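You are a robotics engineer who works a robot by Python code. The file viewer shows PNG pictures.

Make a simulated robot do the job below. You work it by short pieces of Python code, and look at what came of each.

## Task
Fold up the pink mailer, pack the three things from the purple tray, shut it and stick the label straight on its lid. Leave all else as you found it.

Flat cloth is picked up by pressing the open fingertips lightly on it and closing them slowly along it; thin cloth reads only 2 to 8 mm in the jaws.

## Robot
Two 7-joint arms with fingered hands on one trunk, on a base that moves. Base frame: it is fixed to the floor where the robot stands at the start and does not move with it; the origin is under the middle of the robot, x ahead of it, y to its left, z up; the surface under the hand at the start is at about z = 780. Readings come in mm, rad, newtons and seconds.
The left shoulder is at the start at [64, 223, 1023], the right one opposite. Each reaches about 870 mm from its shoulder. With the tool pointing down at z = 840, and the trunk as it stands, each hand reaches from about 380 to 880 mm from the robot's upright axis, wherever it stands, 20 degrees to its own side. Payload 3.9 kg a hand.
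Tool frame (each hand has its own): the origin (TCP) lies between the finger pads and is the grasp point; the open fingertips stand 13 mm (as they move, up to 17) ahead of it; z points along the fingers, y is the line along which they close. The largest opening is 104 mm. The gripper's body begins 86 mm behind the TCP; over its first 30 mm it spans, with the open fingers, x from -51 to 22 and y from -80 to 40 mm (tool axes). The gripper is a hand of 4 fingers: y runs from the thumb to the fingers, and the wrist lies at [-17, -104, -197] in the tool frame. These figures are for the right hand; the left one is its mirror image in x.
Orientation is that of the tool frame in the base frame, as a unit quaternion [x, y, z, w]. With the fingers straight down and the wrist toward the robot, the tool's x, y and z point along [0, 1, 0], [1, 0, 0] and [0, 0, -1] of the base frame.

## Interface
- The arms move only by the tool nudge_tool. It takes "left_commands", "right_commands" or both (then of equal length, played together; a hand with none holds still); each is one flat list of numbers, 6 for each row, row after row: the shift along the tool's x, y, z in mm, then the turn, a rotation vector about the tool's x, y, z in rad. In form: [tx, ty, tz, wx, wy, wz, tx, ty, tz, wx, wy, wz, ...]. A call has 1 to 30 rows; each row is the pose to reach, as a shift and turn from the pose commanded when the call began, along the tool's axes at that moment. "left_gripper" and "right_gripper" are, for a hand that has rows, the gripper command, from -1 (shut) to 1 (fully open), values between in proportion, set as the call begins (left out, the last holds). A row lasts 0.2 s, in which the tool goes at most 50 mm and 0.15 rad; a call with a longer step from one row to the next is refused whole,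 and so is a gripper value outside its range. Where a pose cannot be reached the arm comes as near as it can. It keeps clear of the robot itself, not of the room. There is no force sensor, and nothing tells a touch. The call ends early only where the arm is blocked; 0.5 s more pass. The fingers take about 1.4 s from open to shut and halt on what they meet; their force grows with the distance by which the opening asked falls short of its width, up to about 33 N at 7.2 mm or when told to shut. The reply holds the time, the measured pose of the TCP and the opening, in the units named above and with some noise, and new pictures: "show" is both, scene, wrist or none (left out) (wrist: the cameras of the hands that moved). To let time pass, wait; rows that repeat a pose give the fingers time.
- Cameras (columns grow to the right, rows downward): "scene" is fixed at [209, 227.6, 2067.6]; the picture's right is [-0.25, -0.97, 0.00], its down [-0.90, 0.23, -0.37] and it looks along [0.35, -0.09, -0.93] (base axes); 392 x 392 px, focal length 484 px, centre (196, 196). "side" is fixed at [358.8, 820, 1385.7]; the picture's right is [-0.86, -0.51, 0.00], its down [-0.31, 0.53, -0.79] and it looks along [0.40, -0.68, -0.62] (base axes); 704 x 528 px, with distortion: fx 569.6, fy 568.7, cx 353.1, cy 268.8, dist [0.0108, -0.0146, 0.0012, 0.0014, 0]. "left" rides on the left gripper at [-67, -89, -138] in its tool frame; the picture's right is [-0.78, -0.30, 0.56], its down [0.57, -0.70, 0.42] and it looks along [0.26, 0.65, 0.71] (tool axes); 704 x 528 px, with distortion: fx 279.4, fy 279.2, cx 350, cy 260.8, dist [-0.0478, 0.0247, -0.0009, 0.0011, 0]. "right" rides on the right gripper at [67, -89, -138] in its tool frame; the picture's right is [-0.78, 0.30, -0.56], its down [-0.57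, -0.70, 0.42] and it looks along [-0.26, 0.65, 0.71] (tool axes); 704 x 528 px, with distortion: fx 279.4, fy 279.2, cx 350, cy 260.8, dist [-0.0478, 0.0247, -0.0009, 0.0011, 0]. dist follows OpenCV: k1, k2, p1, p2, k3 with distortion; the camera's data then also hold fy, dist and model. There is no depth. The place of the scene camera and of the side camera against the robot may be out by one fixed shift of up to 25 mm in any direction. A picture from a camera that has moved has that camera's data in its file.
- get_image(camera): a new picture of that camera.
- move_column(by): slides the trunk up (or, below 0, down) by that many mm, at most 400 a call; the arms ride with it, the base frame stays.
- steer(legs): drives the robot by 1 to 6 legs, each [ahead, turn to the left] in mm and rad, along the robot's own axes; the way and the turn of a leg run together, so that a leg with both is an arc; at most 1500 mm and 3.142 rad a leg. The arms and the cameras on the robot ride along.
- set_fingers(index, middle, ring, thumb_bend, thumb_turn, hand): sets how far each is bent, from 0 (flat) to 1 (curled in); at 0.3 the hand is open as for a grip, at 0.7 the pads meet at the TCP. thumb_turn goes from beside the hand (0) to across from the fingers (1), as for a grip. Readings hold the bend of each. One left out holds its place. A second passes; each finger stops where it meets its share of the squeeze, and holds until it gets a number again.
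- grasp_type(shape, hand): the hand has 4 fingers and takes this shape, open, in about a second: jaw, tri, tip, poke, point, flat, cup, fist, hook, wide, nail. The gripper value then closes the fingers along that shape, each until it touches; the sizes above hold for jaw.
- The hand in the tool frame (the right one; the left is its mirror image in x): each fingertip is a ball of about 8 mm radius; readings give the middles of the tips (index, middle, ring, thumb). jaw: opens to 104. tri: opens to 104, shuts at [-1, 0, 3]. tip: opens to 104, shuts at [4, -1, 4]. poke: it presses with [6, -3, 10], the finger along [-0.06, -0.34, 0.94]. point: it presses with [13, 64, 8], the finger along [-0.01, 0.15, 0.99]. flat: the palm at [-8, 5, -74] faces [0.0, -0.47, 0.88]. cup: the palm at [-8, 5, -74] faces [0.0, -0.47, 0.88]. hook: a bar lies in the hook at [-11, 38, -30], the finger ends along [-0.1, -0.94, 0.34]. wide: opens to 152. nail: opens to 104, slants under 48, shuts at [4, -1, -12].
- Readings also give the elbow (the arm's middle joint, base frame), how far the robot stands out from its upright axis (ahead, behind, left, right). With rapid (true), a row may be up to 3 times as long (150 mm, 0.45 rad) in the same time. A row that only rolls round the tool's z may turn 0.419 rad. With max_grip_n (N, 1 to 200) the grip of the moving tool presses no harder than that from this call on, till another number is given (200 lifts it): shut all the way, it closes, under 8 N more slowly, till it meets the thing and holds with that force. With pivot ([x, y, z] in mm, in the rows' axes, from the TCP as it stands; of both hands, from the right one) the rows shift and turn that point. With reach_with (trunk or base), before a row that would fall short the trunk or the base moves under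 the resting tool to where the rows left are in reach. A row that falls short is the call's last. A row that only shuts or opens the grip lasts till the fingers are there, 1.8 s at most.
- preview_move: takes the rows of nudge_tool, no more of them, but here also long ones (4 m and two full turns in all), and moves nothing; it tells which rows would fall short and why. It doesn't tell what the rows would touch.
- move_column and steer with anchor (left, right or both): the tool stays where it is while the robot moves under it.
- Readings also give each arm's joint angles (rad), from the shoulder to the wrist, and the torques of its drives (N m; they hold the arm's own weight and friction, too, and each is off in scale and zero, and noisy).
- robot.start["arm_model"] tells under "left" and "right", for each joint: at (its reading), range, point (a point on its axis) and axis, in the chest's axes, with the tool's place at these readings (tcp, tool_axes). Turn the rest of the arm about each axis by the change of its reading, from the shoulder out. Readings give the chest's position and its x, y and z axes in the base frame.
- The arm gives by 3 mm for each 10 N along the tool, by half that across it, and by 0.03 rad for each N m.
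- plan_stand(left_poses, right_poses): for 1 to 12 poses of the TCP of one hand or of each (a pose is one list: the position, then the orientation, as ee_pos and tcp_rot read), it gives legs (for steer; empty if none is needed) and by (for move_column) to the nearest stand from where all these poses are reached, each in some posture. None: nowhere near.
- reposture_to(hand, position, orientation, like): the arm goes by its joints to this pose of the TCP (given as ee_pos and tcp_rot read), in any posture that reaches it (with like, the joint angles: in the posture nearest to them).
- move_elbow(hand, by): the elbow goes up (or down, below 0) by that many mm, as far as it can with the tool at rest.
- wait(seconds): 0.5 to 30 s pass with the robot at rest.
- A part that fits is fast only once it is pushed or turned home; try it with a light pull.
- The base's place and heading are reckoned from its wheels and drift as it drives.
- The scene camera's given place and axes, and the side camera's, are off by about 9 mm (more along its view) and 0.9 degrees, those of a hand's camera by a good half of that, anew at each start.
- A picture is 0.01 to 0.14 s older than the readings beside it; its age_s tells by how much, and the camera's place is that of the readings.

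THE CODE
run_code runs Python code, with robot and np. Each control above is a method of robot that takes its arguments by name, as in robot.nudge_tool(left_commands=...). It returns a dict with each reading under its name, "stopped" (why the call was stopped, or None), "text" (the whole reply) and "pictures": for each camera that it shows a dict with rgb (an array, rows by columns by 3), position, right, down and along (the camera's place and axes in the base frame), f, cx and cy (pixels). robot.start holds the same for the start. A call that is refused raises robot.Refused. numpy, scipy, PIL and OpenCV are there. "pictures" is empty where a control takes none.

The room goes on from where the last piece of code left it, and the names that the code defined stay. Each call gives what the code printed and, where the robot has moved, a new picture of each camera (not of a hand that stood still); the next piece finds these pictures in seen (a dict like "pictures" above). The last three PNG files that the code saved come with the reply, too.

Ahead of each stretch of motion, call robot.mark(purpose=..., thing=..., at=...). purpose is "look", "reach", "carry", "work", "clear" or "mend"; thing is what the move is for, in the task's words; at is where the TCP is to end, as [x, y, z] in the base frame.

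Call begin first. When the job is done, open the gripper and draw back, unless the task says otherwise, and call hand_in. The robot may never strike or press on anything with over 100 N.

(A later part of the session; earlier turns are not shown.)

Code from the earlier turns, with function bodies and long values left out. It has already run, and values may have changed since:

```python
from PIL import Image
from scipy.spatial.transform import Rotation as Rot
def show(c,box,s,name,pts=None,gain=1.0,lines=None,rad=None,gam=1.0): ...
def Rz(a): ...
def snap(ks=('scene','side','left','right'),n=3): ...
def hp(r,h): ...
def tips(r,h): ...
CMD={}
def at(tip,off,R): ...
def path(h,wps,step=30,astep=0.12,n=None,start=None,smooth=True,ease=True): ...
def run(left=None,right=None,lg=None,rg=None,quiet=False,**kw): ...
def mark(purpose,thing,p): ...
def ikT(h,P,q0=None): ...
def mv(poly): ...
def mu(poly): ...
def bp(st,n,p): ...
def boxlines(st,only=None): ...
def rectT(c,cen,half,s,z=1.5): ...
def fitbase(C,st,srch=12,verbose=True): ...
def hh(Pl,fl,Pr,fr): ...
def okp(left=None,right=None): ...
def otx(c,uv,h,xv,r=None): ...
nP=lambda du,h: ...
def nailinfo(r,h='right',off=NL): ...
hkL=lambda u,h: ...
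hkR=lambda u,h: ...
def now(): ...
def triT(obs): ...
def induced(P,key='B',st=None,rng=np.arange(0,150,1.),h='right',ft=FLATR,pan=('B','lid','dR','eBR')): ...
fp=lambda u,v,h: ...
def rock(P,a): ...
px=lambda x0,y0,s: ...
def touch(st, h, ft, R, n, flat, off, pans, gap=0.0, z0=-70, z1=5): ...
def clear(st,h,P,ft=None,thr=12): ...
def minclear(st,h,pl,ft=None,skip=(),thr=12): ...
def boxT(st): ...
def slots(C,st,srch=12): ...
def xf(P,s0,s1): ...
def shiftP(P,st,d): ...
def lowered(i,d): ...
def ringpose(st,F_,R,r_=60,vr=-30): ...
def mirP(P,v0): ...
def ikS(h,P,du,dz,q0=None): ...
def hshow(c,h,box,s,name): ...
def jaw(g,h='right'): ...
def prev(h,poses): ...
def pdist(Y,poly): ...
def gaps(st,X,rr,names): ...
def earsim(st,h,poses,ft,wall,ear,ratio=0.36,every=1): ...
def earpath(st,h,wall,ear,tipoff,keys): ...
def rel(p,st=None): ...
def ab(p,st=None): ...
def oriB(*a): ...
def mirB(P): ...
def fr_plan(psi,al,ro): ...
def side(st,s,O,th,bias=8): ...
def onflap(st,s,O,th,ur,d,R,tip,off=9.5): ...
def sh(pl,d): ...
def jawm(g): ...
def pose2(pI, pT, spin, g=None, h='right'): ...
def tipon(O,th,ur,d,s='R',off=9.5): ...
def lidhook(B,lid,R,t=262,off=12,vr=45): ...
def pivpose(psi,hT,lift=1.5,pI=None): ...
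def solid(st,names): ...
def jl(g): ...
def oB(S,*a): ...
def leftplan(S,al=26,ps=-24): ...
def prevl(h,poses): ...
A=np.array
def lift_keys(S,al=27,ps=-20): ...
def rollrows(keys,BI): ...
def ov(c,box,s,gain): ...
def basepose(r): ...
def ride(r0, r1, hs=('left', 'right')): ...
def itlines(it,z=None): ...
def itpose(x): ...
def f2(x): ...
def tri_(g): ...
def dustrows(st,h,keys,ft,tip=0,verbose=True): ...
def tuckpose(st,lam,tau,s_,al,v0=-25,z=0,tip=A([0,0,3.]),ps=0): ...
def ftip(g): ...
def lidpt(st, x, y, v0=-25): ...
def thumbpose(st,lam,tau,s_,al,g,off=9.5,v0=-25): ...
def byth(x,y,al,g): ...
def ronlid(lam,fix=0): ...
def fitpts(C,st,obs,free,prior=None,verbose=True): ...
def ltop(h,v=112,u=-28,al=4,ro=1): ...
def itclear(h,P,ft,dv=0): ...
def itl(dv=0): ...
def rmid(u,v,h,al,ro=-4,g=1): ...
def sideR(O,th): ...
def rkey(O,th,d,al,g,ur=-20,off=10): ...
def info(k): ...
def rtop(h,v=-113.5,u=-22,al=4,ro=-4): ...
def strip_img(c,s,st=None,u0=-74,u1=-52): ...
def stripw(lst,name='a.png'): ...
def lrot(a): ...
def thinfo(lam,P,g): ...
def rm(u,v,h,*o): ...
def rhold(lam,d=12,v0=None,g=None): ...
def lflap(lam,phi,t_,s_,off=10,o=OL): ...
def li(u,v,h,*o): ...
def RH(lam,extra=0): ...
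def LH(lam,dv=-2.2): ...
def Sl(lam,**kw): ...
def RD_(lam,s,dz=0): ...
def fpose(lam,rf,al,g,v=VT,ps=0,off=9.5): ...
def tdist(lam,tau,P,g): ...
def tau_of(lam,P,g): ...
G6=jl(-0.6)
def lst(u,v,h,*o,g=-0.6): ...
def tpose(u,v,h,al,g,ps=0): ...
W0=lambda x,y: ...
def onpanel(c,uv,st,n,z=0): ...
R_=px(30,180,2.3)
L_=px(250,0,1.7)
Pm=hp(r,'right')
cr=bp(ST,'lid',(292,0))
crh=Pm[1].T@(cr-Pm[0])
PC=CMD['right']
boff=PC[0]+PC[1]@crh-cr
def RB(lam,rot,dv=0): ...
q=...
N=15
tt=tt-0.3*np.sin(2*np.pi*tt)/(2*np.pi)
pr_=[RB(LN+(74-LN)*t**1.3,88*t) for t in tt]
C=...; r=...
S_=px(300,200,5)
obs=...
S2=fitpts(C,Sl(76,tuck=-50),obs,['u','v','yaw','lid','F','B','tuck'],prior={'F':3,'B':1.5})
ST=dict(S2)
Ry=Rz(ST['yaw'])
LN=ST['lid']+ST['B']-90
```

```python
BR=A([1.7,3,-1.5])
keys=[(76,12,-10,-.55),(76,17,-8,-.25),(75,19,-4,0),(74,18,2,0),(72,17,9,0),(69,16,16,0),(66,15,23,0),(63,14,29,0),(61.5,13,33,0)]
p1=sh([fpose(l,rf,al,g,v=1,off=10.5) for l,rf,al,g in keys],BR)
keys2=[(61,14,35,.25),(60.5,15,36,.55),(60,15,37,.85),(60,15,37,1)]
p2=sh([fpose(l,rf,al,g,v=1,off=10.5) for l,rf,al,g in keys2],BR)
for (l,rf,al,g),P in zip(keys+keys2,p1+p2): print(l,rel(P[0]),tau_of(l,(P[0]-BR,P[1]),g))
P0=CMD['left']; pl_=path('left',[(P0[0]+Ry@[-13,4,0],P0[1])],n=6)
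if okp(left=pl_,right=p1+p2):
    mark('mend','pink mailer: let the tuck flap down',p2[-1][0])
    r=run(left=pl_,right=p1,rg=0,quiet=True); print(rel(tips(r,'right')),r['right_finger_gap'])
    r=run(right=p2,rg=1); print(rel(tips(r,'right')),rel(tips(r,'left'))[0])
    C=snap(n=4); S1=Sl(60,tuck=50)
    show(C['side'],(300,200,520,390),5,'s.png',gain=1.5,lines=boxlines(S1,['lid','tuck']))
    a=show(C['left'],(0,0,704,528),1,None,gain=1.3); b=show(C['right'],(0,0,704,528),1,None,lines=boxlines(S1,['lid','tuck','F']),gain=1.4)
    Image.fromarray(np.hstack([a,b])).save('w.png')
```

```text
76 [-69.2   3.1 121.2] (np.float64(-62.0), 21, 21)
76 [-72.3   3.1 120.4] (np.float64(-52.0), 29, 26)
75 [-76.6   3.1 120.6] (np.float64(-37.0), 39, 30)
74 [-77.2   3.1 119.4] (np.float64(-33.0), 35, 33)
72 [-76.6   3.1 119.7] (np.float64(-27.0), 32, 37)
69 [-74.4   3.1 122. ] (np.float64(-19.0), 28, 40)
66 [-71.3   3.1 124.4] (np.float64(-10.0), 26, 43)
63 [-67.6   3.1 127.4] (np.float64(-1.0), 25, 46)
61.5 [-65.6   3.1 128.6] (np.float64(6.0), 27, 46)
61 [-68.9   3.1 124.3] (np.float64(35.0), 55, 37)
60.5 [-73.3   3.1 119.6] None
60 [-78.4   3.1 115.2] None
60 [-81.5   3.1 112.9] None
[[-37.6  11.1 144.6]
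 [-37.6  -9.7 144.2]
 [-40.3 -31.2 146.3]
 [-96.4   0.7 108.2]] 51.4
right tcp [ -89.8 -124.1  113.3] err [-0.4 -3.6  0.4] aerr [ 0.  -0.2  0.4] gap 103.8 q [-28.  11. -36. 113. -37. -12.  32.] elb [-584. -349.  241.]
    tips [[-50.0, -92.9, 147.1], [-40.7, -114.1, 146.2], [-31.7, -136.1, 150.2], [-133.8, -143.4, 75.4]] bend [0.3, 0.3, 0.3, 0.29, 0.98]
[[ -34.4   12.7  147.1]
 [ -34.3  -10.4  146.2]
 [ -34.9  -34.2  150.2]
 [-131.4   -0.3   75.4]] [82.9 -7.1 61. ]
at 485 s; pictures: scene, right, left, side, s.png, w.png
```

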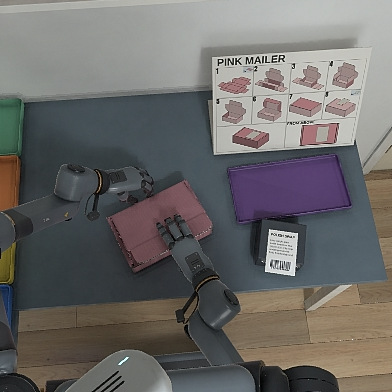

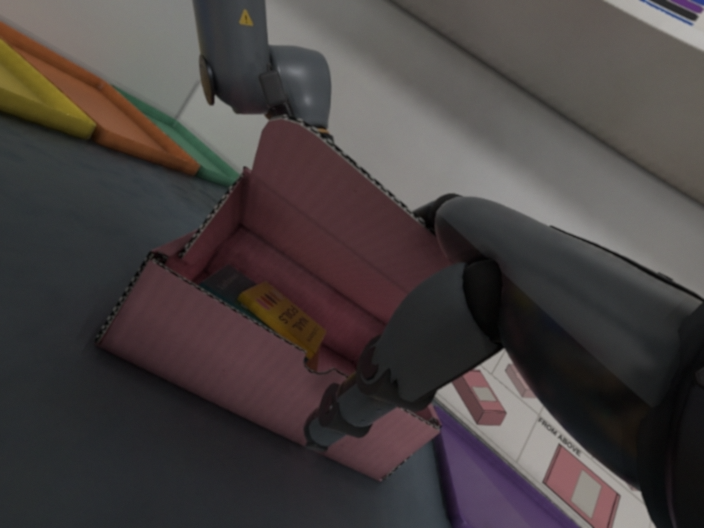

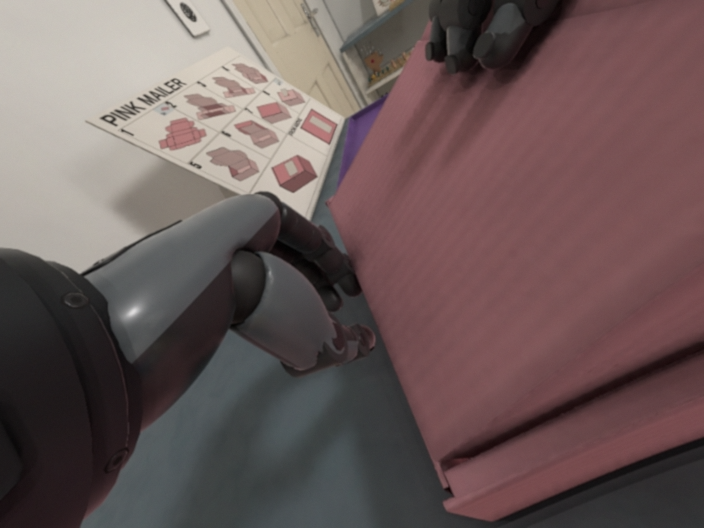

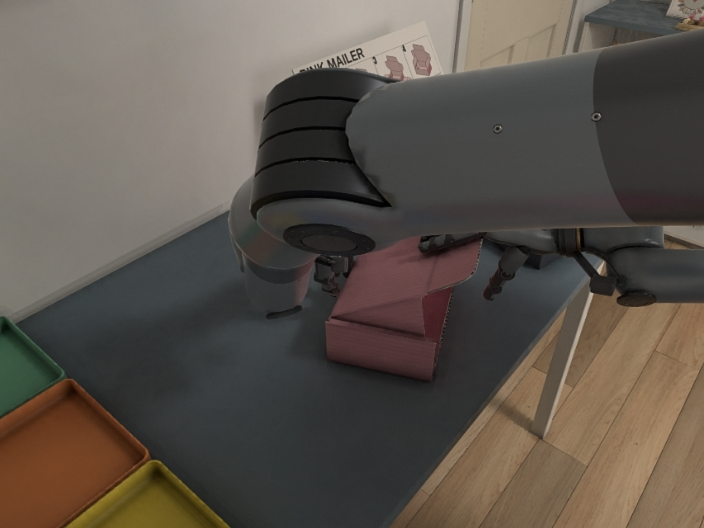

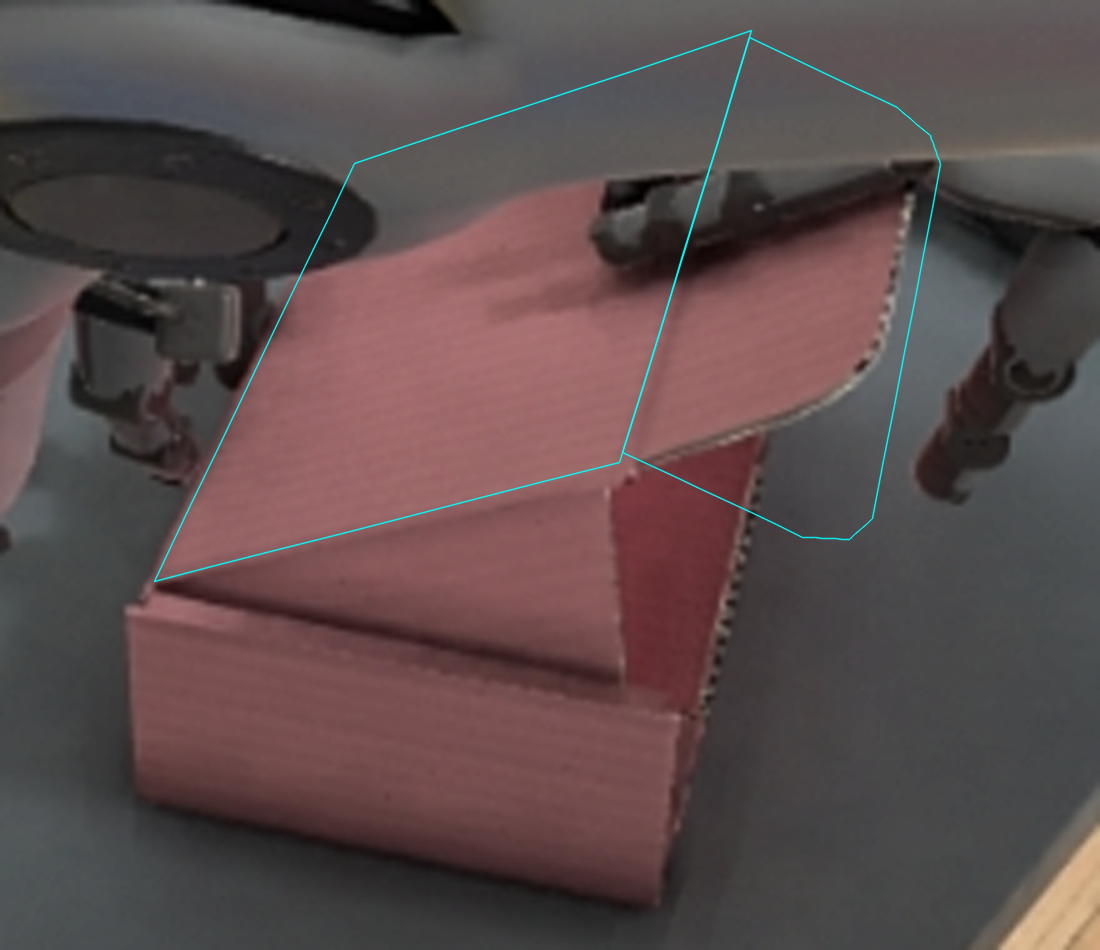

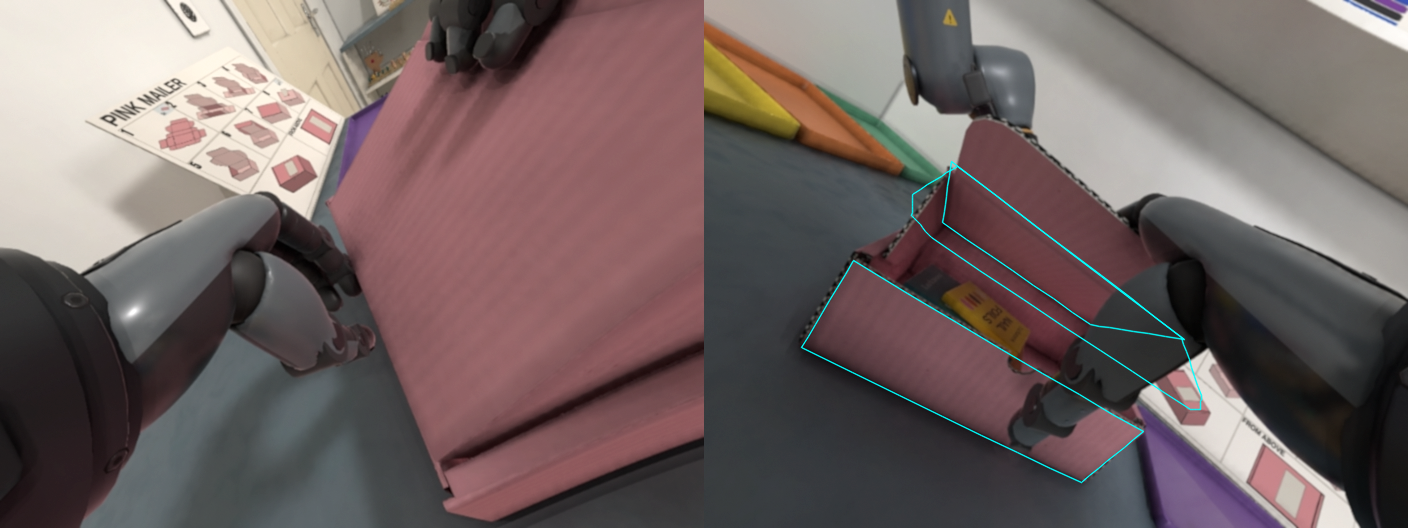

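```python
S_=px(300,200,5)
obs=[('side','lid',(292,107,-1.5),S_(622,475)),('side','oL',(76,192,-1.5),S_(125,605)),('side','oL',(-76,192,-1.5),S_(678,715)),('side','oL',(-76,118,-1.5),S_(657,903)),('side','oL',(76,118,-1.5),S_(137,795)),('side','tuck',(359,80),S_(880,345)),
('right','F',(-147,115),W0(151,256)),('right','F',(-147,-115),W0(440,428)),('right','F',(-74,115,-1.5),W0(97,344)),('right','F',(-74,-115,-1.5),W0(381,480)),('right','lid',(292,107),W0(245,168)),('right','tuck',(359,80),W0(298,122)),
('left','oR',(76,-192),W0(328,203)),('left','oL',(76,192),W0(446,505))]
S2=fitpts(C,Sl(61,tuck=-4),obs,['u','v','yaw','lid','F','B','tuck'],prior={'F':3,'B':1.5})
ST=dict(S2); Ry=Rz(ST['yaw']); LN=ST['lid']+ST['B']-90; T0=ST['tuck']; print(LN,rel(tips(r,'left'))[0])
def tp(lam,tau,al,s=42,z=0,tip=A([0,0,3.]),v=-2): return at(bp(Sl(lam,tuck=tau),'tuck',(292+s,v,z)),tip,oriB(0,al,0))
PP=tp(LN,T0,60); BR=A([1,3.5,-0.8])
P0=CMD['right']; pa=path('right',[(P0[0]+Ry@[-2,0,22],oriB(0,46,0)),(PP[0]+BR,PP[1])],n=7,ease=False)
for i,P in enumerate(pa):
    g=max(-0.6,1-0.22*(i+1)); print(rel(P[0]),g,{k:v[:2] for k,v in clear(ST,'right',(P[0]-BR,P[1]),jawm(g),12).items()})
kf=[(LN-3,T0+9,70),(LN-7,T0+22,79),(51,36,85),(48.5,52,87),(47.5,66,87),(47.5,78,86)]
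wf=[tp(*k) for k in kf]
for k,P in zip(kf,wf): print(np.round(k),rel(P[0]),{n:v[:2] for n,v in clear(Sl(k[0],tuck=k[1]),'right',P,jawm(-.95),15).items()})
print(prevl('right',pa+wf))
```

```text
{'u': -13.7, 'v': -89.9, 'yaw': 23.1, 'lid': 61.4, 'F': 88.2, 'B': 90.6, 'tuck': -4.7} res [ 0.2  0.5  1.   1.3  0.2  0.7  0.5  3.   4.6  6.4  4.6 16.   1.2  2.5]
61.97827615139457 [82.9 -7.6 61. ]
[-82.1   1.5 121.2] 0.78 {'lid': (8.3, 'm11'), 'tuck': (5.7, 'palm')}
[-82.9   1.5 129.2] 0.56 {'lid': (11.1, 'm11'), 'tuck': (10.6, 'm11')}
[-83.8   1.5 136.8] 0.33999999999999997 {'tuck': (11.7, 'm11')}
[-85.1   1.4 144.1] 0.12 {}
[-86.6   1.2 151.2] -0.10000000000000009 {}
[-88.4   1.1 158. ] -0.32000000000000006 {'tuck': (11.5, 'm11')}
[-90.4   0.8 164.5] -0.54 {'tuck': (10.3, 'r11')}
[59.  4. 70.] [-91.3  -2.  167.6] {'tuck': (-0.6, 'r11')}
[55. 17. 79.] [-88.4  -2.  169.6] {'tuck': (-0.6, 'r11')}
[51 36 85] [-84.4  -2.  166.7] {'tuck': (-0.3, 'm11')}
[48. 52. 87.] [-79.6  -2.  161.6] {'tuck': (-0.7, 'm11')}
[48. 66. 87.] [-75.2  -2.  154.4] {'tuck': (-1.6, 'm11')}
[48. 78. 86.] [-70.8  -2.  146.8] {'tuck': (-7.1, 't8')}
ok
at 485 s; pictures: scene, side
```

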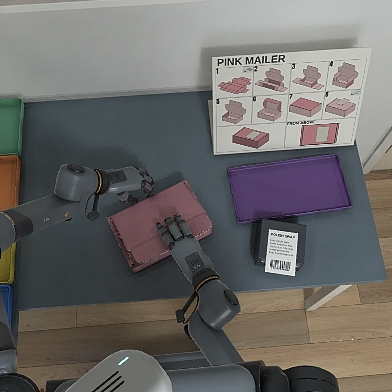

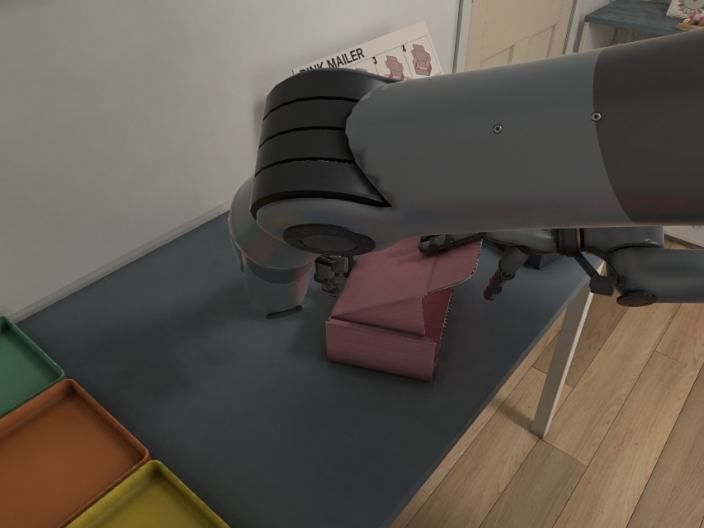

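```python
import inspect
C=snap()
show(C['side'],(200,100,620,420),2.5,'a.png',lines=boxlines(ST))
show(C['right'],(0,0,704,528),1.5,'b.png',lines=boxlines(ST))
show(C['left'],(0,0,704,528),1.5,'c.png',lines=boxlines(ST))
print(ST)
for i,P in enumerate(pa):
    g=max(-0.6,1-0.22*(i+1)); print(rel(P[0]),g,{k:v[:2] for k,v in clear(ST,'right',(P[0]-BR,P[1]),jawm(g),12).items()})
for k,P in zip(kf,wf): print(np.round(k),rel(P[0]),{n:v[:2] for n,v in clear(Sl(k[0],tuck=k[1]),'right',P,jawm(-.95),15).items()})
```

```text
{'u': np.float64(-13.710322155310283), 'v': np.float64(-89.87386026706459), 'yaw': np.float64(23.091126769611076), 'B': np.float64(90.57533099813125), 'lid': np.float64(61.40294515326332), 'dR': 88, 'dL': 89, 'tilt': 0, 'eBL': 90, 'eBR': 90, 'F': np.float64(88.20795388585991), 'pitch': 0, 'roll': 0, 'eFR': 90, 'eFL': 90, 'oR': 90, 'tR': 90, 'iR': 90, 'h': 0, 'oL': 90, 'tL': 90, 'iL': 90, 'tuck': np.float64(-4.685728709727941)}
[-82.1   1.5 121.2] 0.78 {'lid': (8.3, 'm11'), 'tuck': (5.7, 'palm')}
[-82.9   1.5 129.2] 0.56 {'lid': (11.1, 'm11'), 'tuck': (10.6, 'm11')}
[-83.8   1.5 136.8] 0.33999999999999997 {'tuck': (11.7, 'm11')}
[-85.1   1.4 144.1] 0.12 {}
[-86.6   1.2 151.2] -0.10000000000000009 {}
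[-88.4   1.1 158. ] -0.32000000000000006 {'tuck': (11.5, 'm11')}
[-90.4   0.8 164.5] -0.54 {'tuck': (10.3, 'r11')}
[59.  4. 70.] [-91.3  -2.  167.6] {'tuck': (-0.6, 'r11')}
[55. 17. 79.] [-88.4  -2.  169.6] {'tuck': (-0.6, 'r11')}
[51 36 85] [-84.4  -2.  166.7] {'tuck': (-0.3, 'm11')}
[48. 52. 87.] [-79.6  -2.  161.6] {'tuck': (-0.7, 'm11')}
[48. 66. 87.] [-75.2  -2.  154.4] {'tuck': (-1.6, 'm11')}
[48. 78. 86.] [-70.8  -2.  146.8] {'tuck': (-7.1, 't8')}
at 485 s; pictures: a.png, b.png, c.png
```

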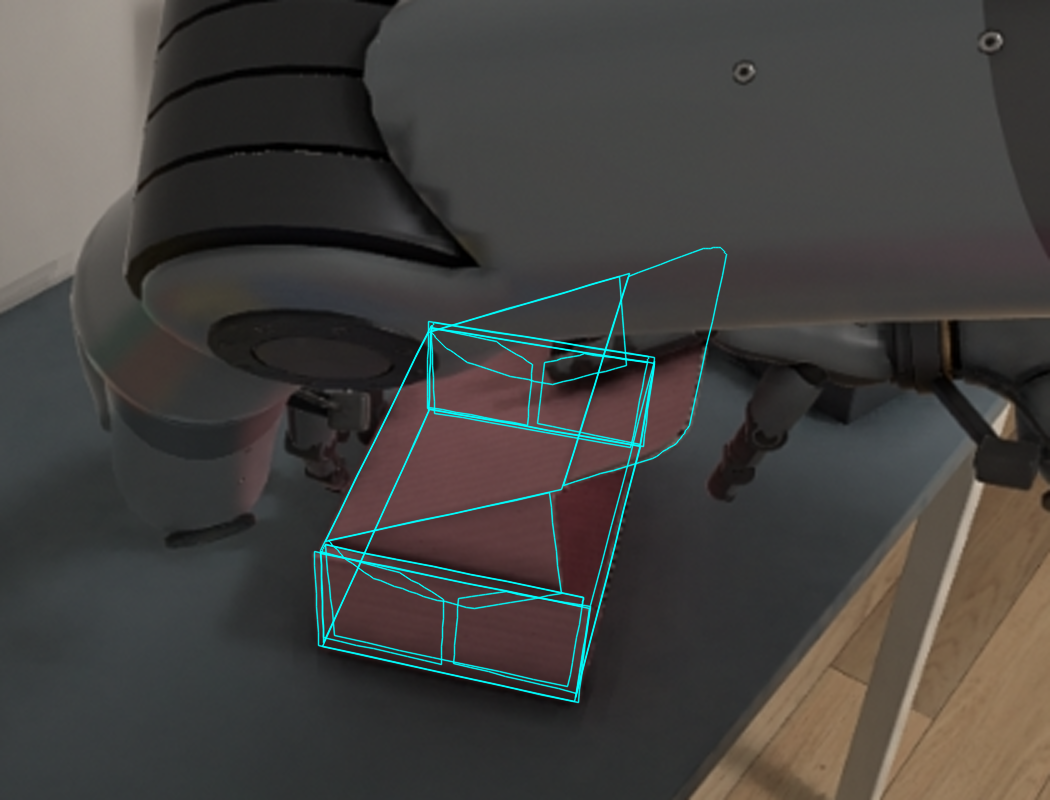

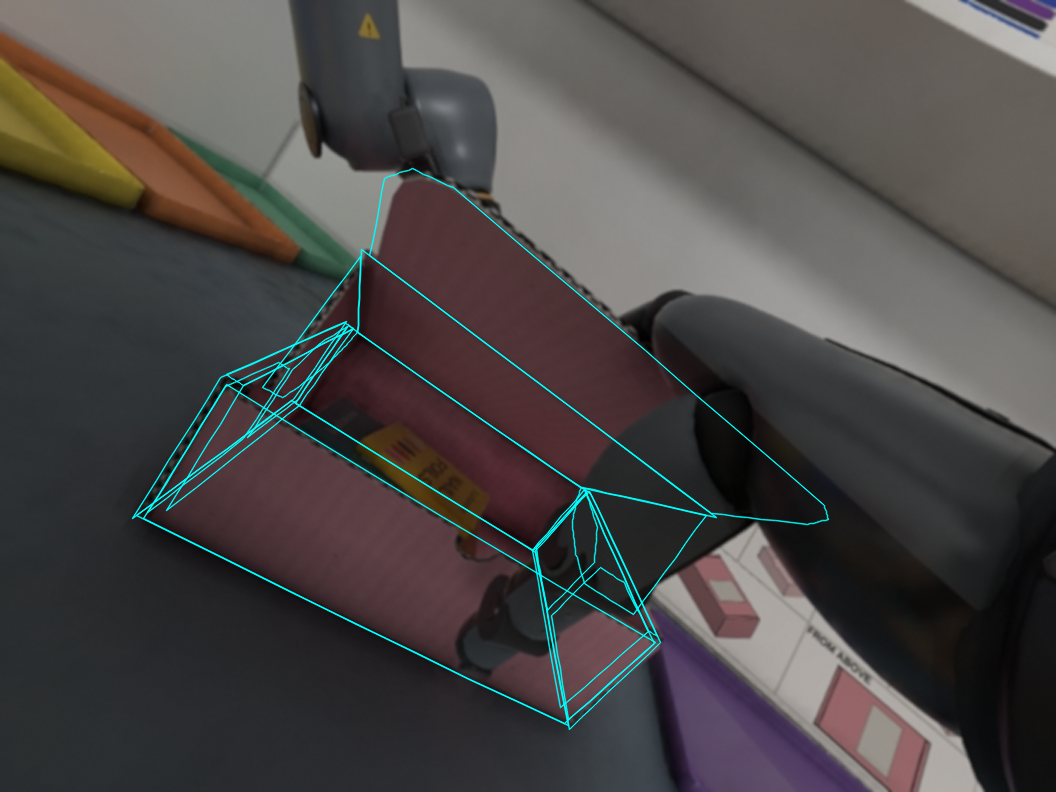

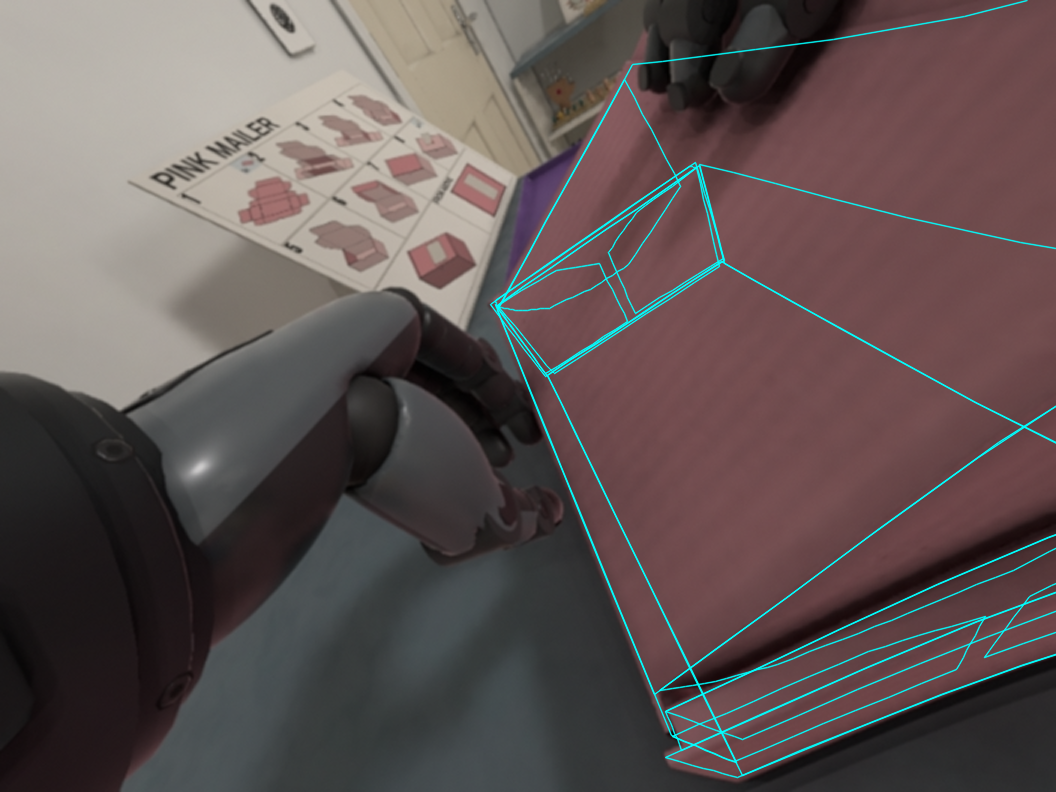

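```python
mark('reach','pink mailer tuck flap',PP[0])
r=run(right=pa,rg=-0.6,quiet=True)
r=run(right=[pa[-1]]*2,rg=-1,max_grip_n=14)
print([rel(t) for t in tips(r,'right')])
C=snap()
show(C['side'],(200,100,620,420),2.5,'a.png',lines=boxlines(ST))
show(C['right'],(0,0,704,528),1.5,'b.png',lines=boxlines(ST))
show(C['left'],(0,0,704,528),1.5,'c.png',lines=boxlines(ST))
```

```text
right tcp [ -97.8 -126.1  165.6] err [-0.7 -1.6  1.1] aerr [-0.3 -0.3  0.4] gap 0.3 q [-39.  -3. -29. 110. -38.  22.  20.] elb [-622. -271.  259.]
    tips [[-94.5, -116.8, 168.0], [-87.5, -133.7, 169.3], [-82.9, -152.3, 169.8], [-99.5, -127.6, 155.6]] bend [0.7, 0.71, 0.71, 0.7, 1.0]
[array([-84.9,   6.9, 168. ]), array([-85.1, -11.4, 169.3]), array([-88.2, -30.3, 169.8]), array([-93.7,  -1.1, 155.6])]
at 488 s; pictures: scene, right, side, a.png, b.png, c.png
```

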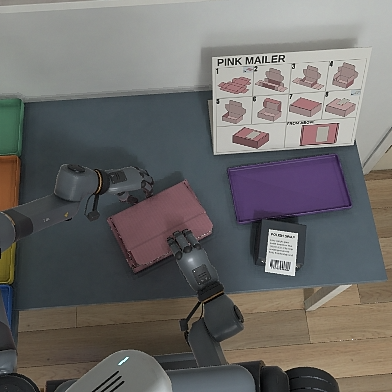

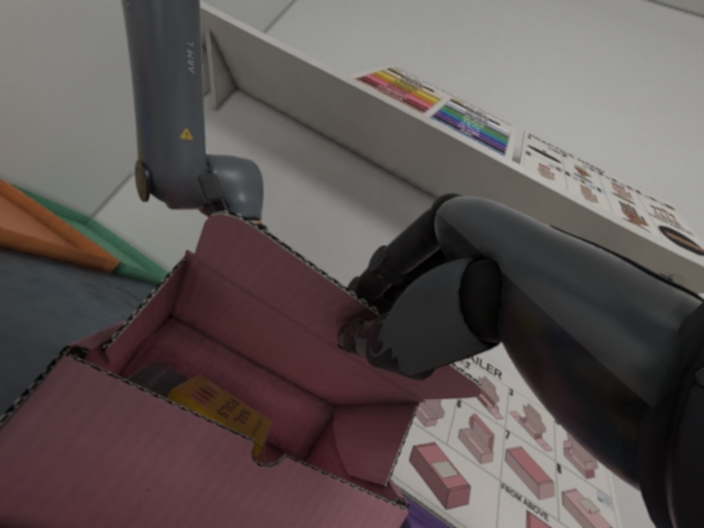

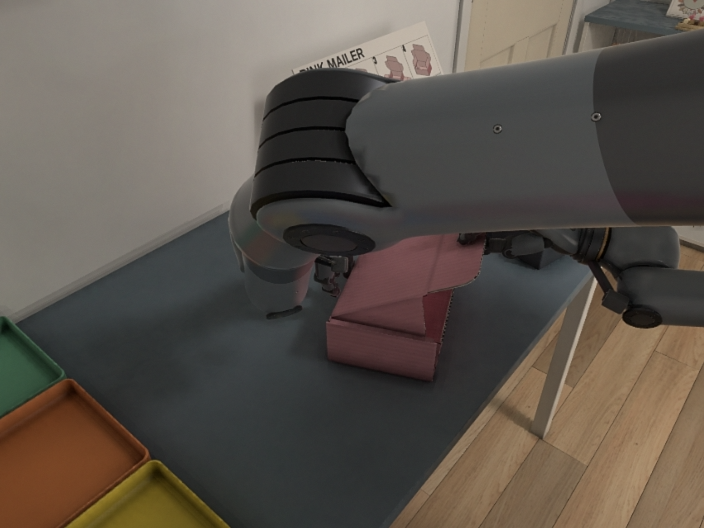

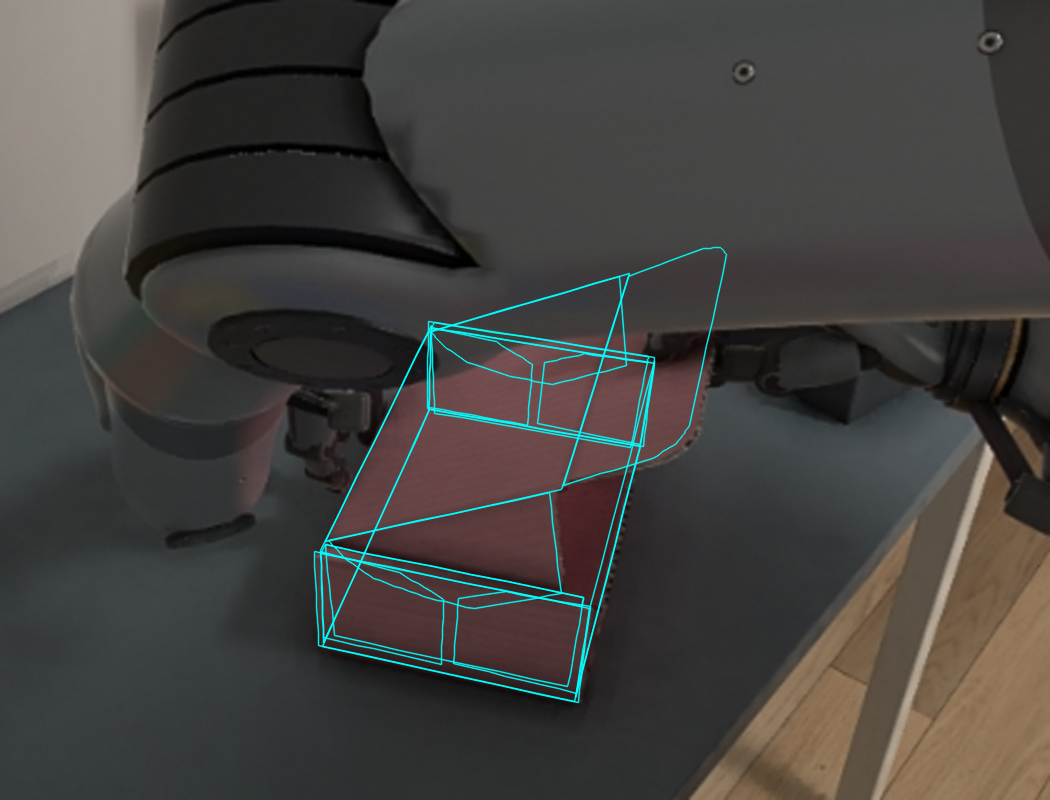

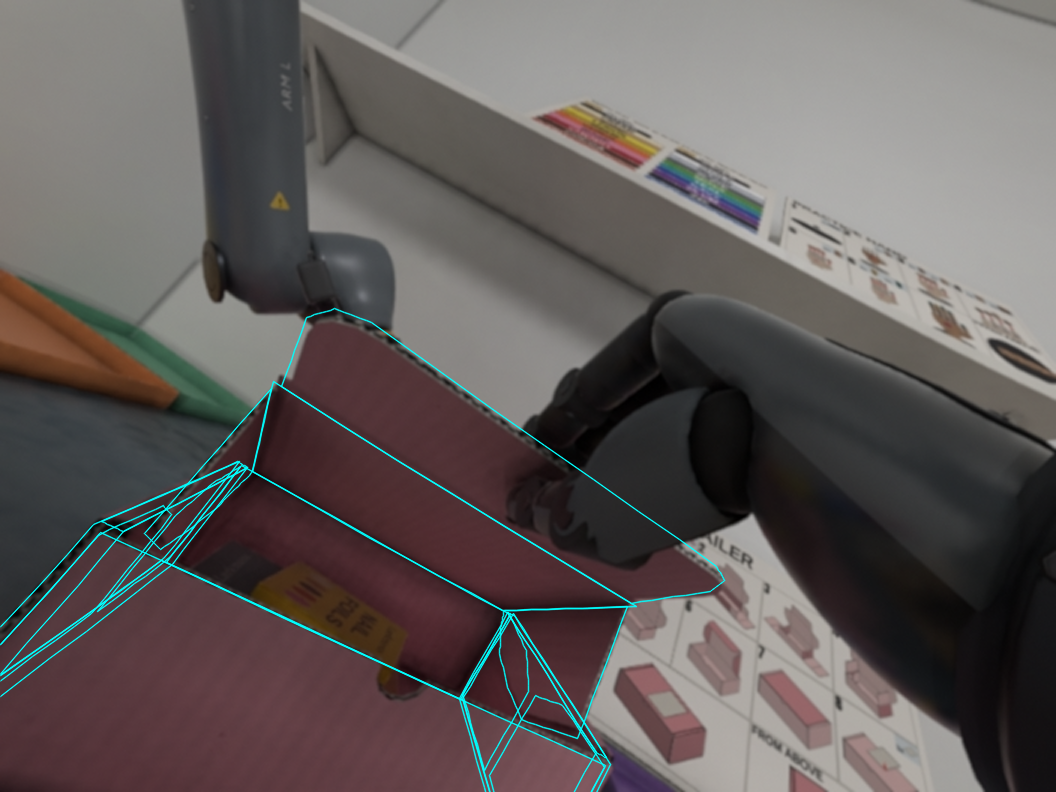

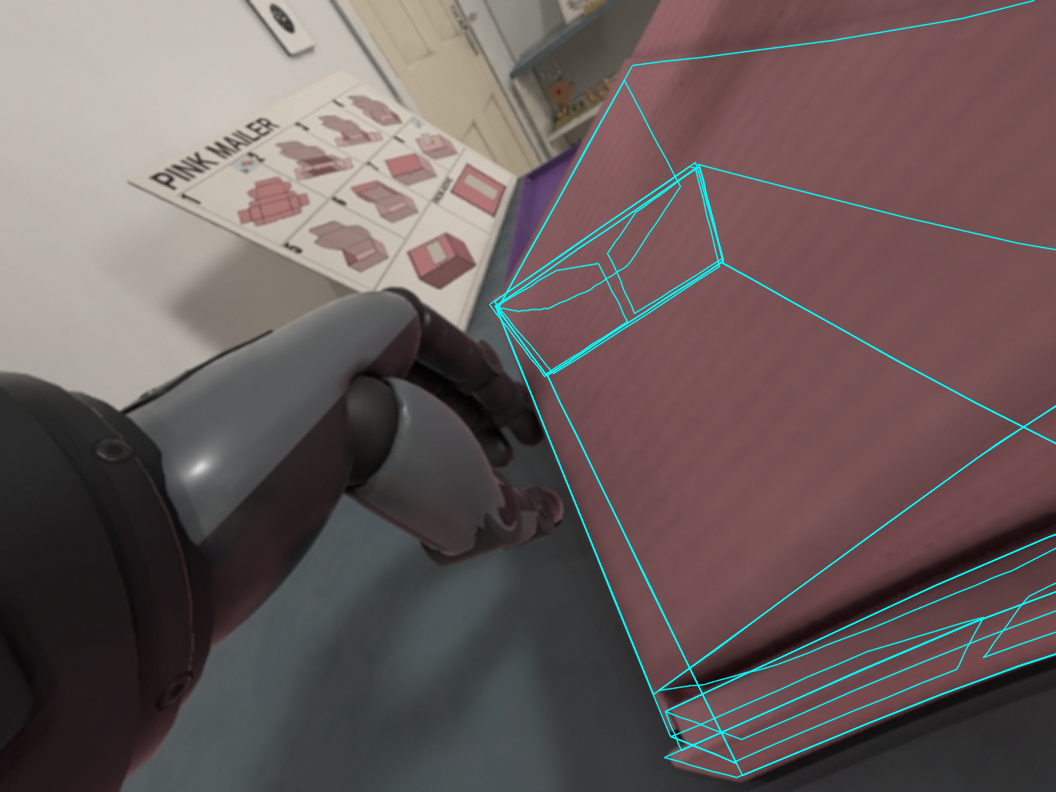

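```python
BR=A([1,2.5,-0.8])
pl=path('right',sh(wf[:4],BR),step=6,astep=0.07)
print(len(pl),okp(right=pl))
mark('work','pink mailer tuck flap',wf[3][0])
r=run(right=pl)
print([rel(t) for t in tips(r,'right')])
C=snap(); S1=Sl(48.5,tuck=52)
show(C['side'],(200,100,620,420),2.5,'a.png',lines=boxlines(S1))
show(C['right'],(0,0,704,528),1.5,'b.png',lines=boxlines(S1))
show(C['left'],(0,0,704,528),1.5,'c.png',lines=boxlines(S1))
```

```text
9 True
right tcp [ -88.9 -124.6  162.8] err [-3.7 -4.2  2. ] aerr [ 0.2 -0.5  0.1] gap 0.3 q [-24.   2. -32.  89.  -5.  57.  -5.] elb [-560. -309.  227.]
    tips [[-87.3, -116.1, 168.1], [-80.8, -133.2, 168.9], [-76.1, -151.8, 167.9], [-86.2, -124.1, 153.0]] bend [0.7, 0.7, 0.71, 0.7, 1.0]
[array([-77.9,   4.7, 168.1]), array([-78.7, -13.6, 168.9]), array([-81.7, -32.5, 167.9]), array([-80.1,  -3.1, 153. ])]
at 490 s; pictures: scene, right, side, a.png, b.png, c.png
```

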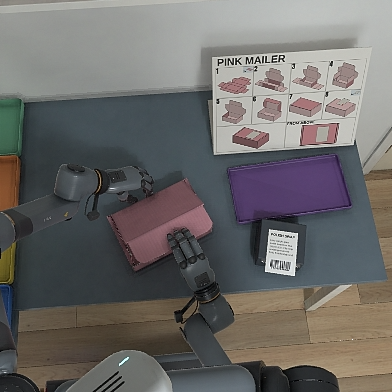

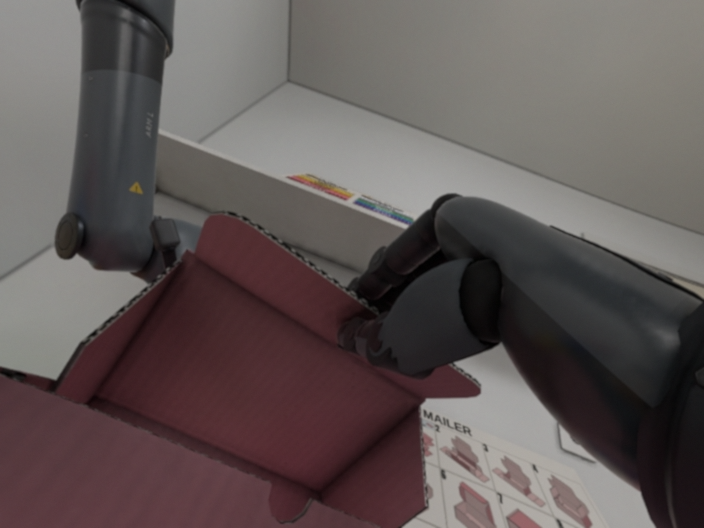

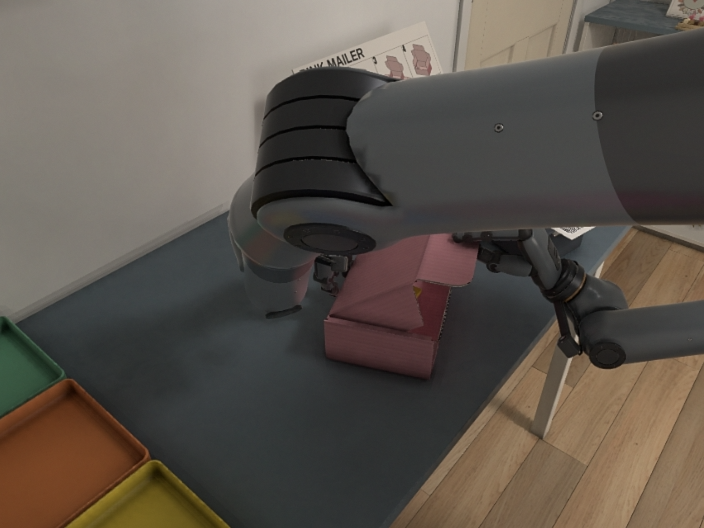

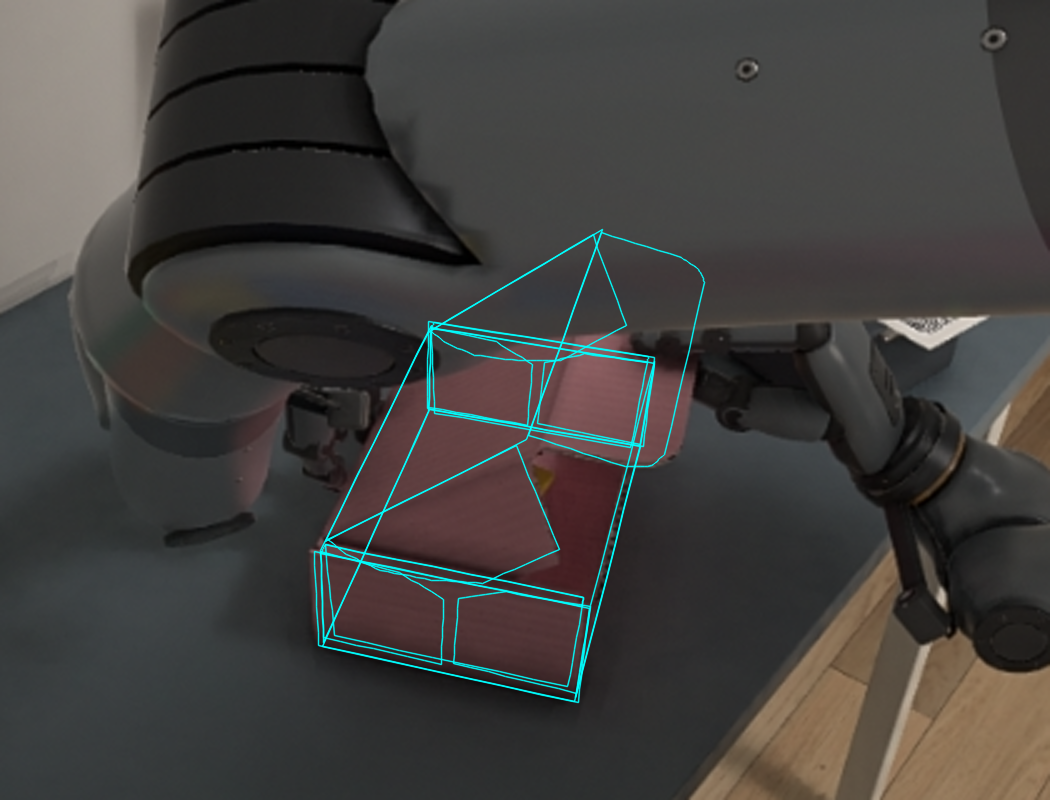

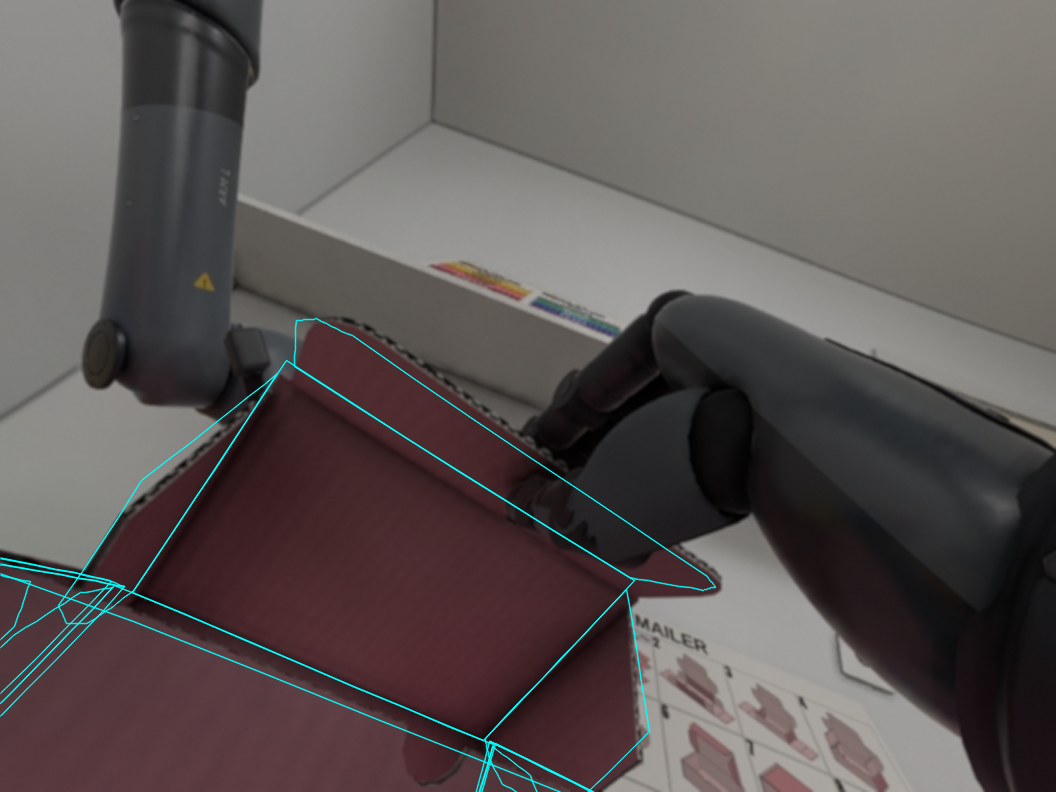

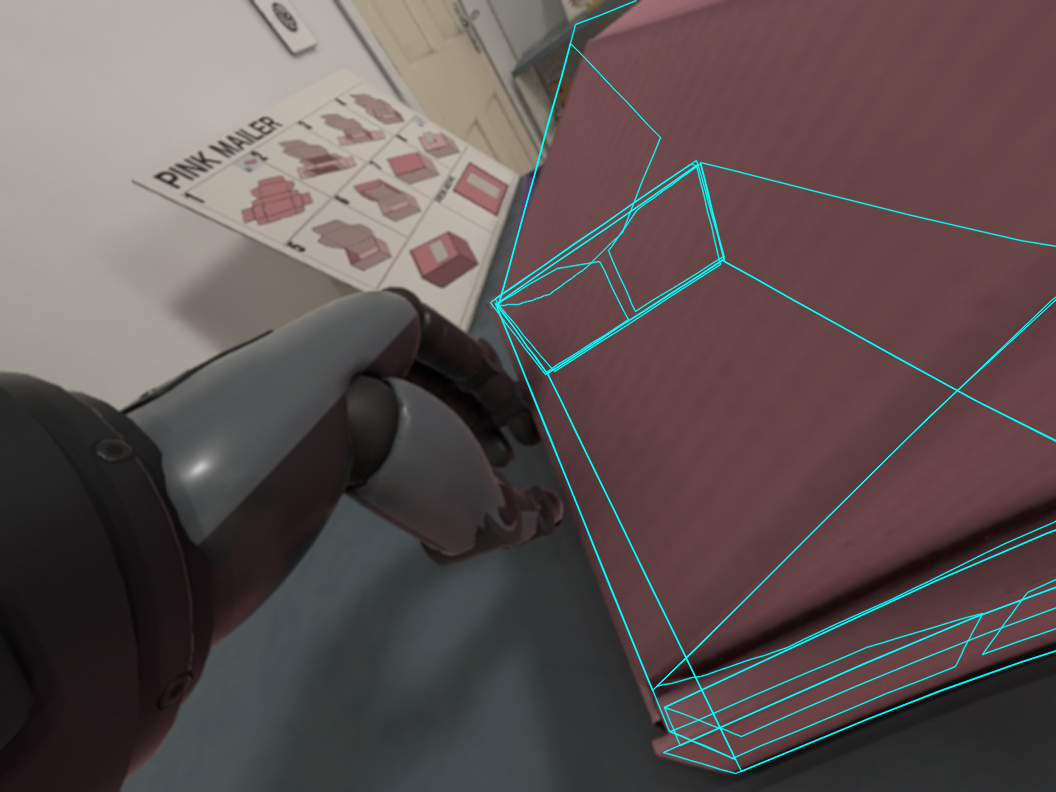

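```python
show(C['side'],(300,200,500,400),5,'a.png',gain=1.5)
show(C['scene'],(90,160,230,300),7,'b.png',gain=1.2,lines=None)
show(C['right'],(0,150,560,528),1.9,'c.png',gain=1.6)
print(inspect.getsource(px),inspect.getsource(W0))
```

```text
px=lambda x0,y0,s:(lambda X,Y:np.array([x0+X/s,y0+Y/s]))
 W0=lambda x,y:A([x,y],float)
at 490 s; pictures: a.png, b.png, c.png
```

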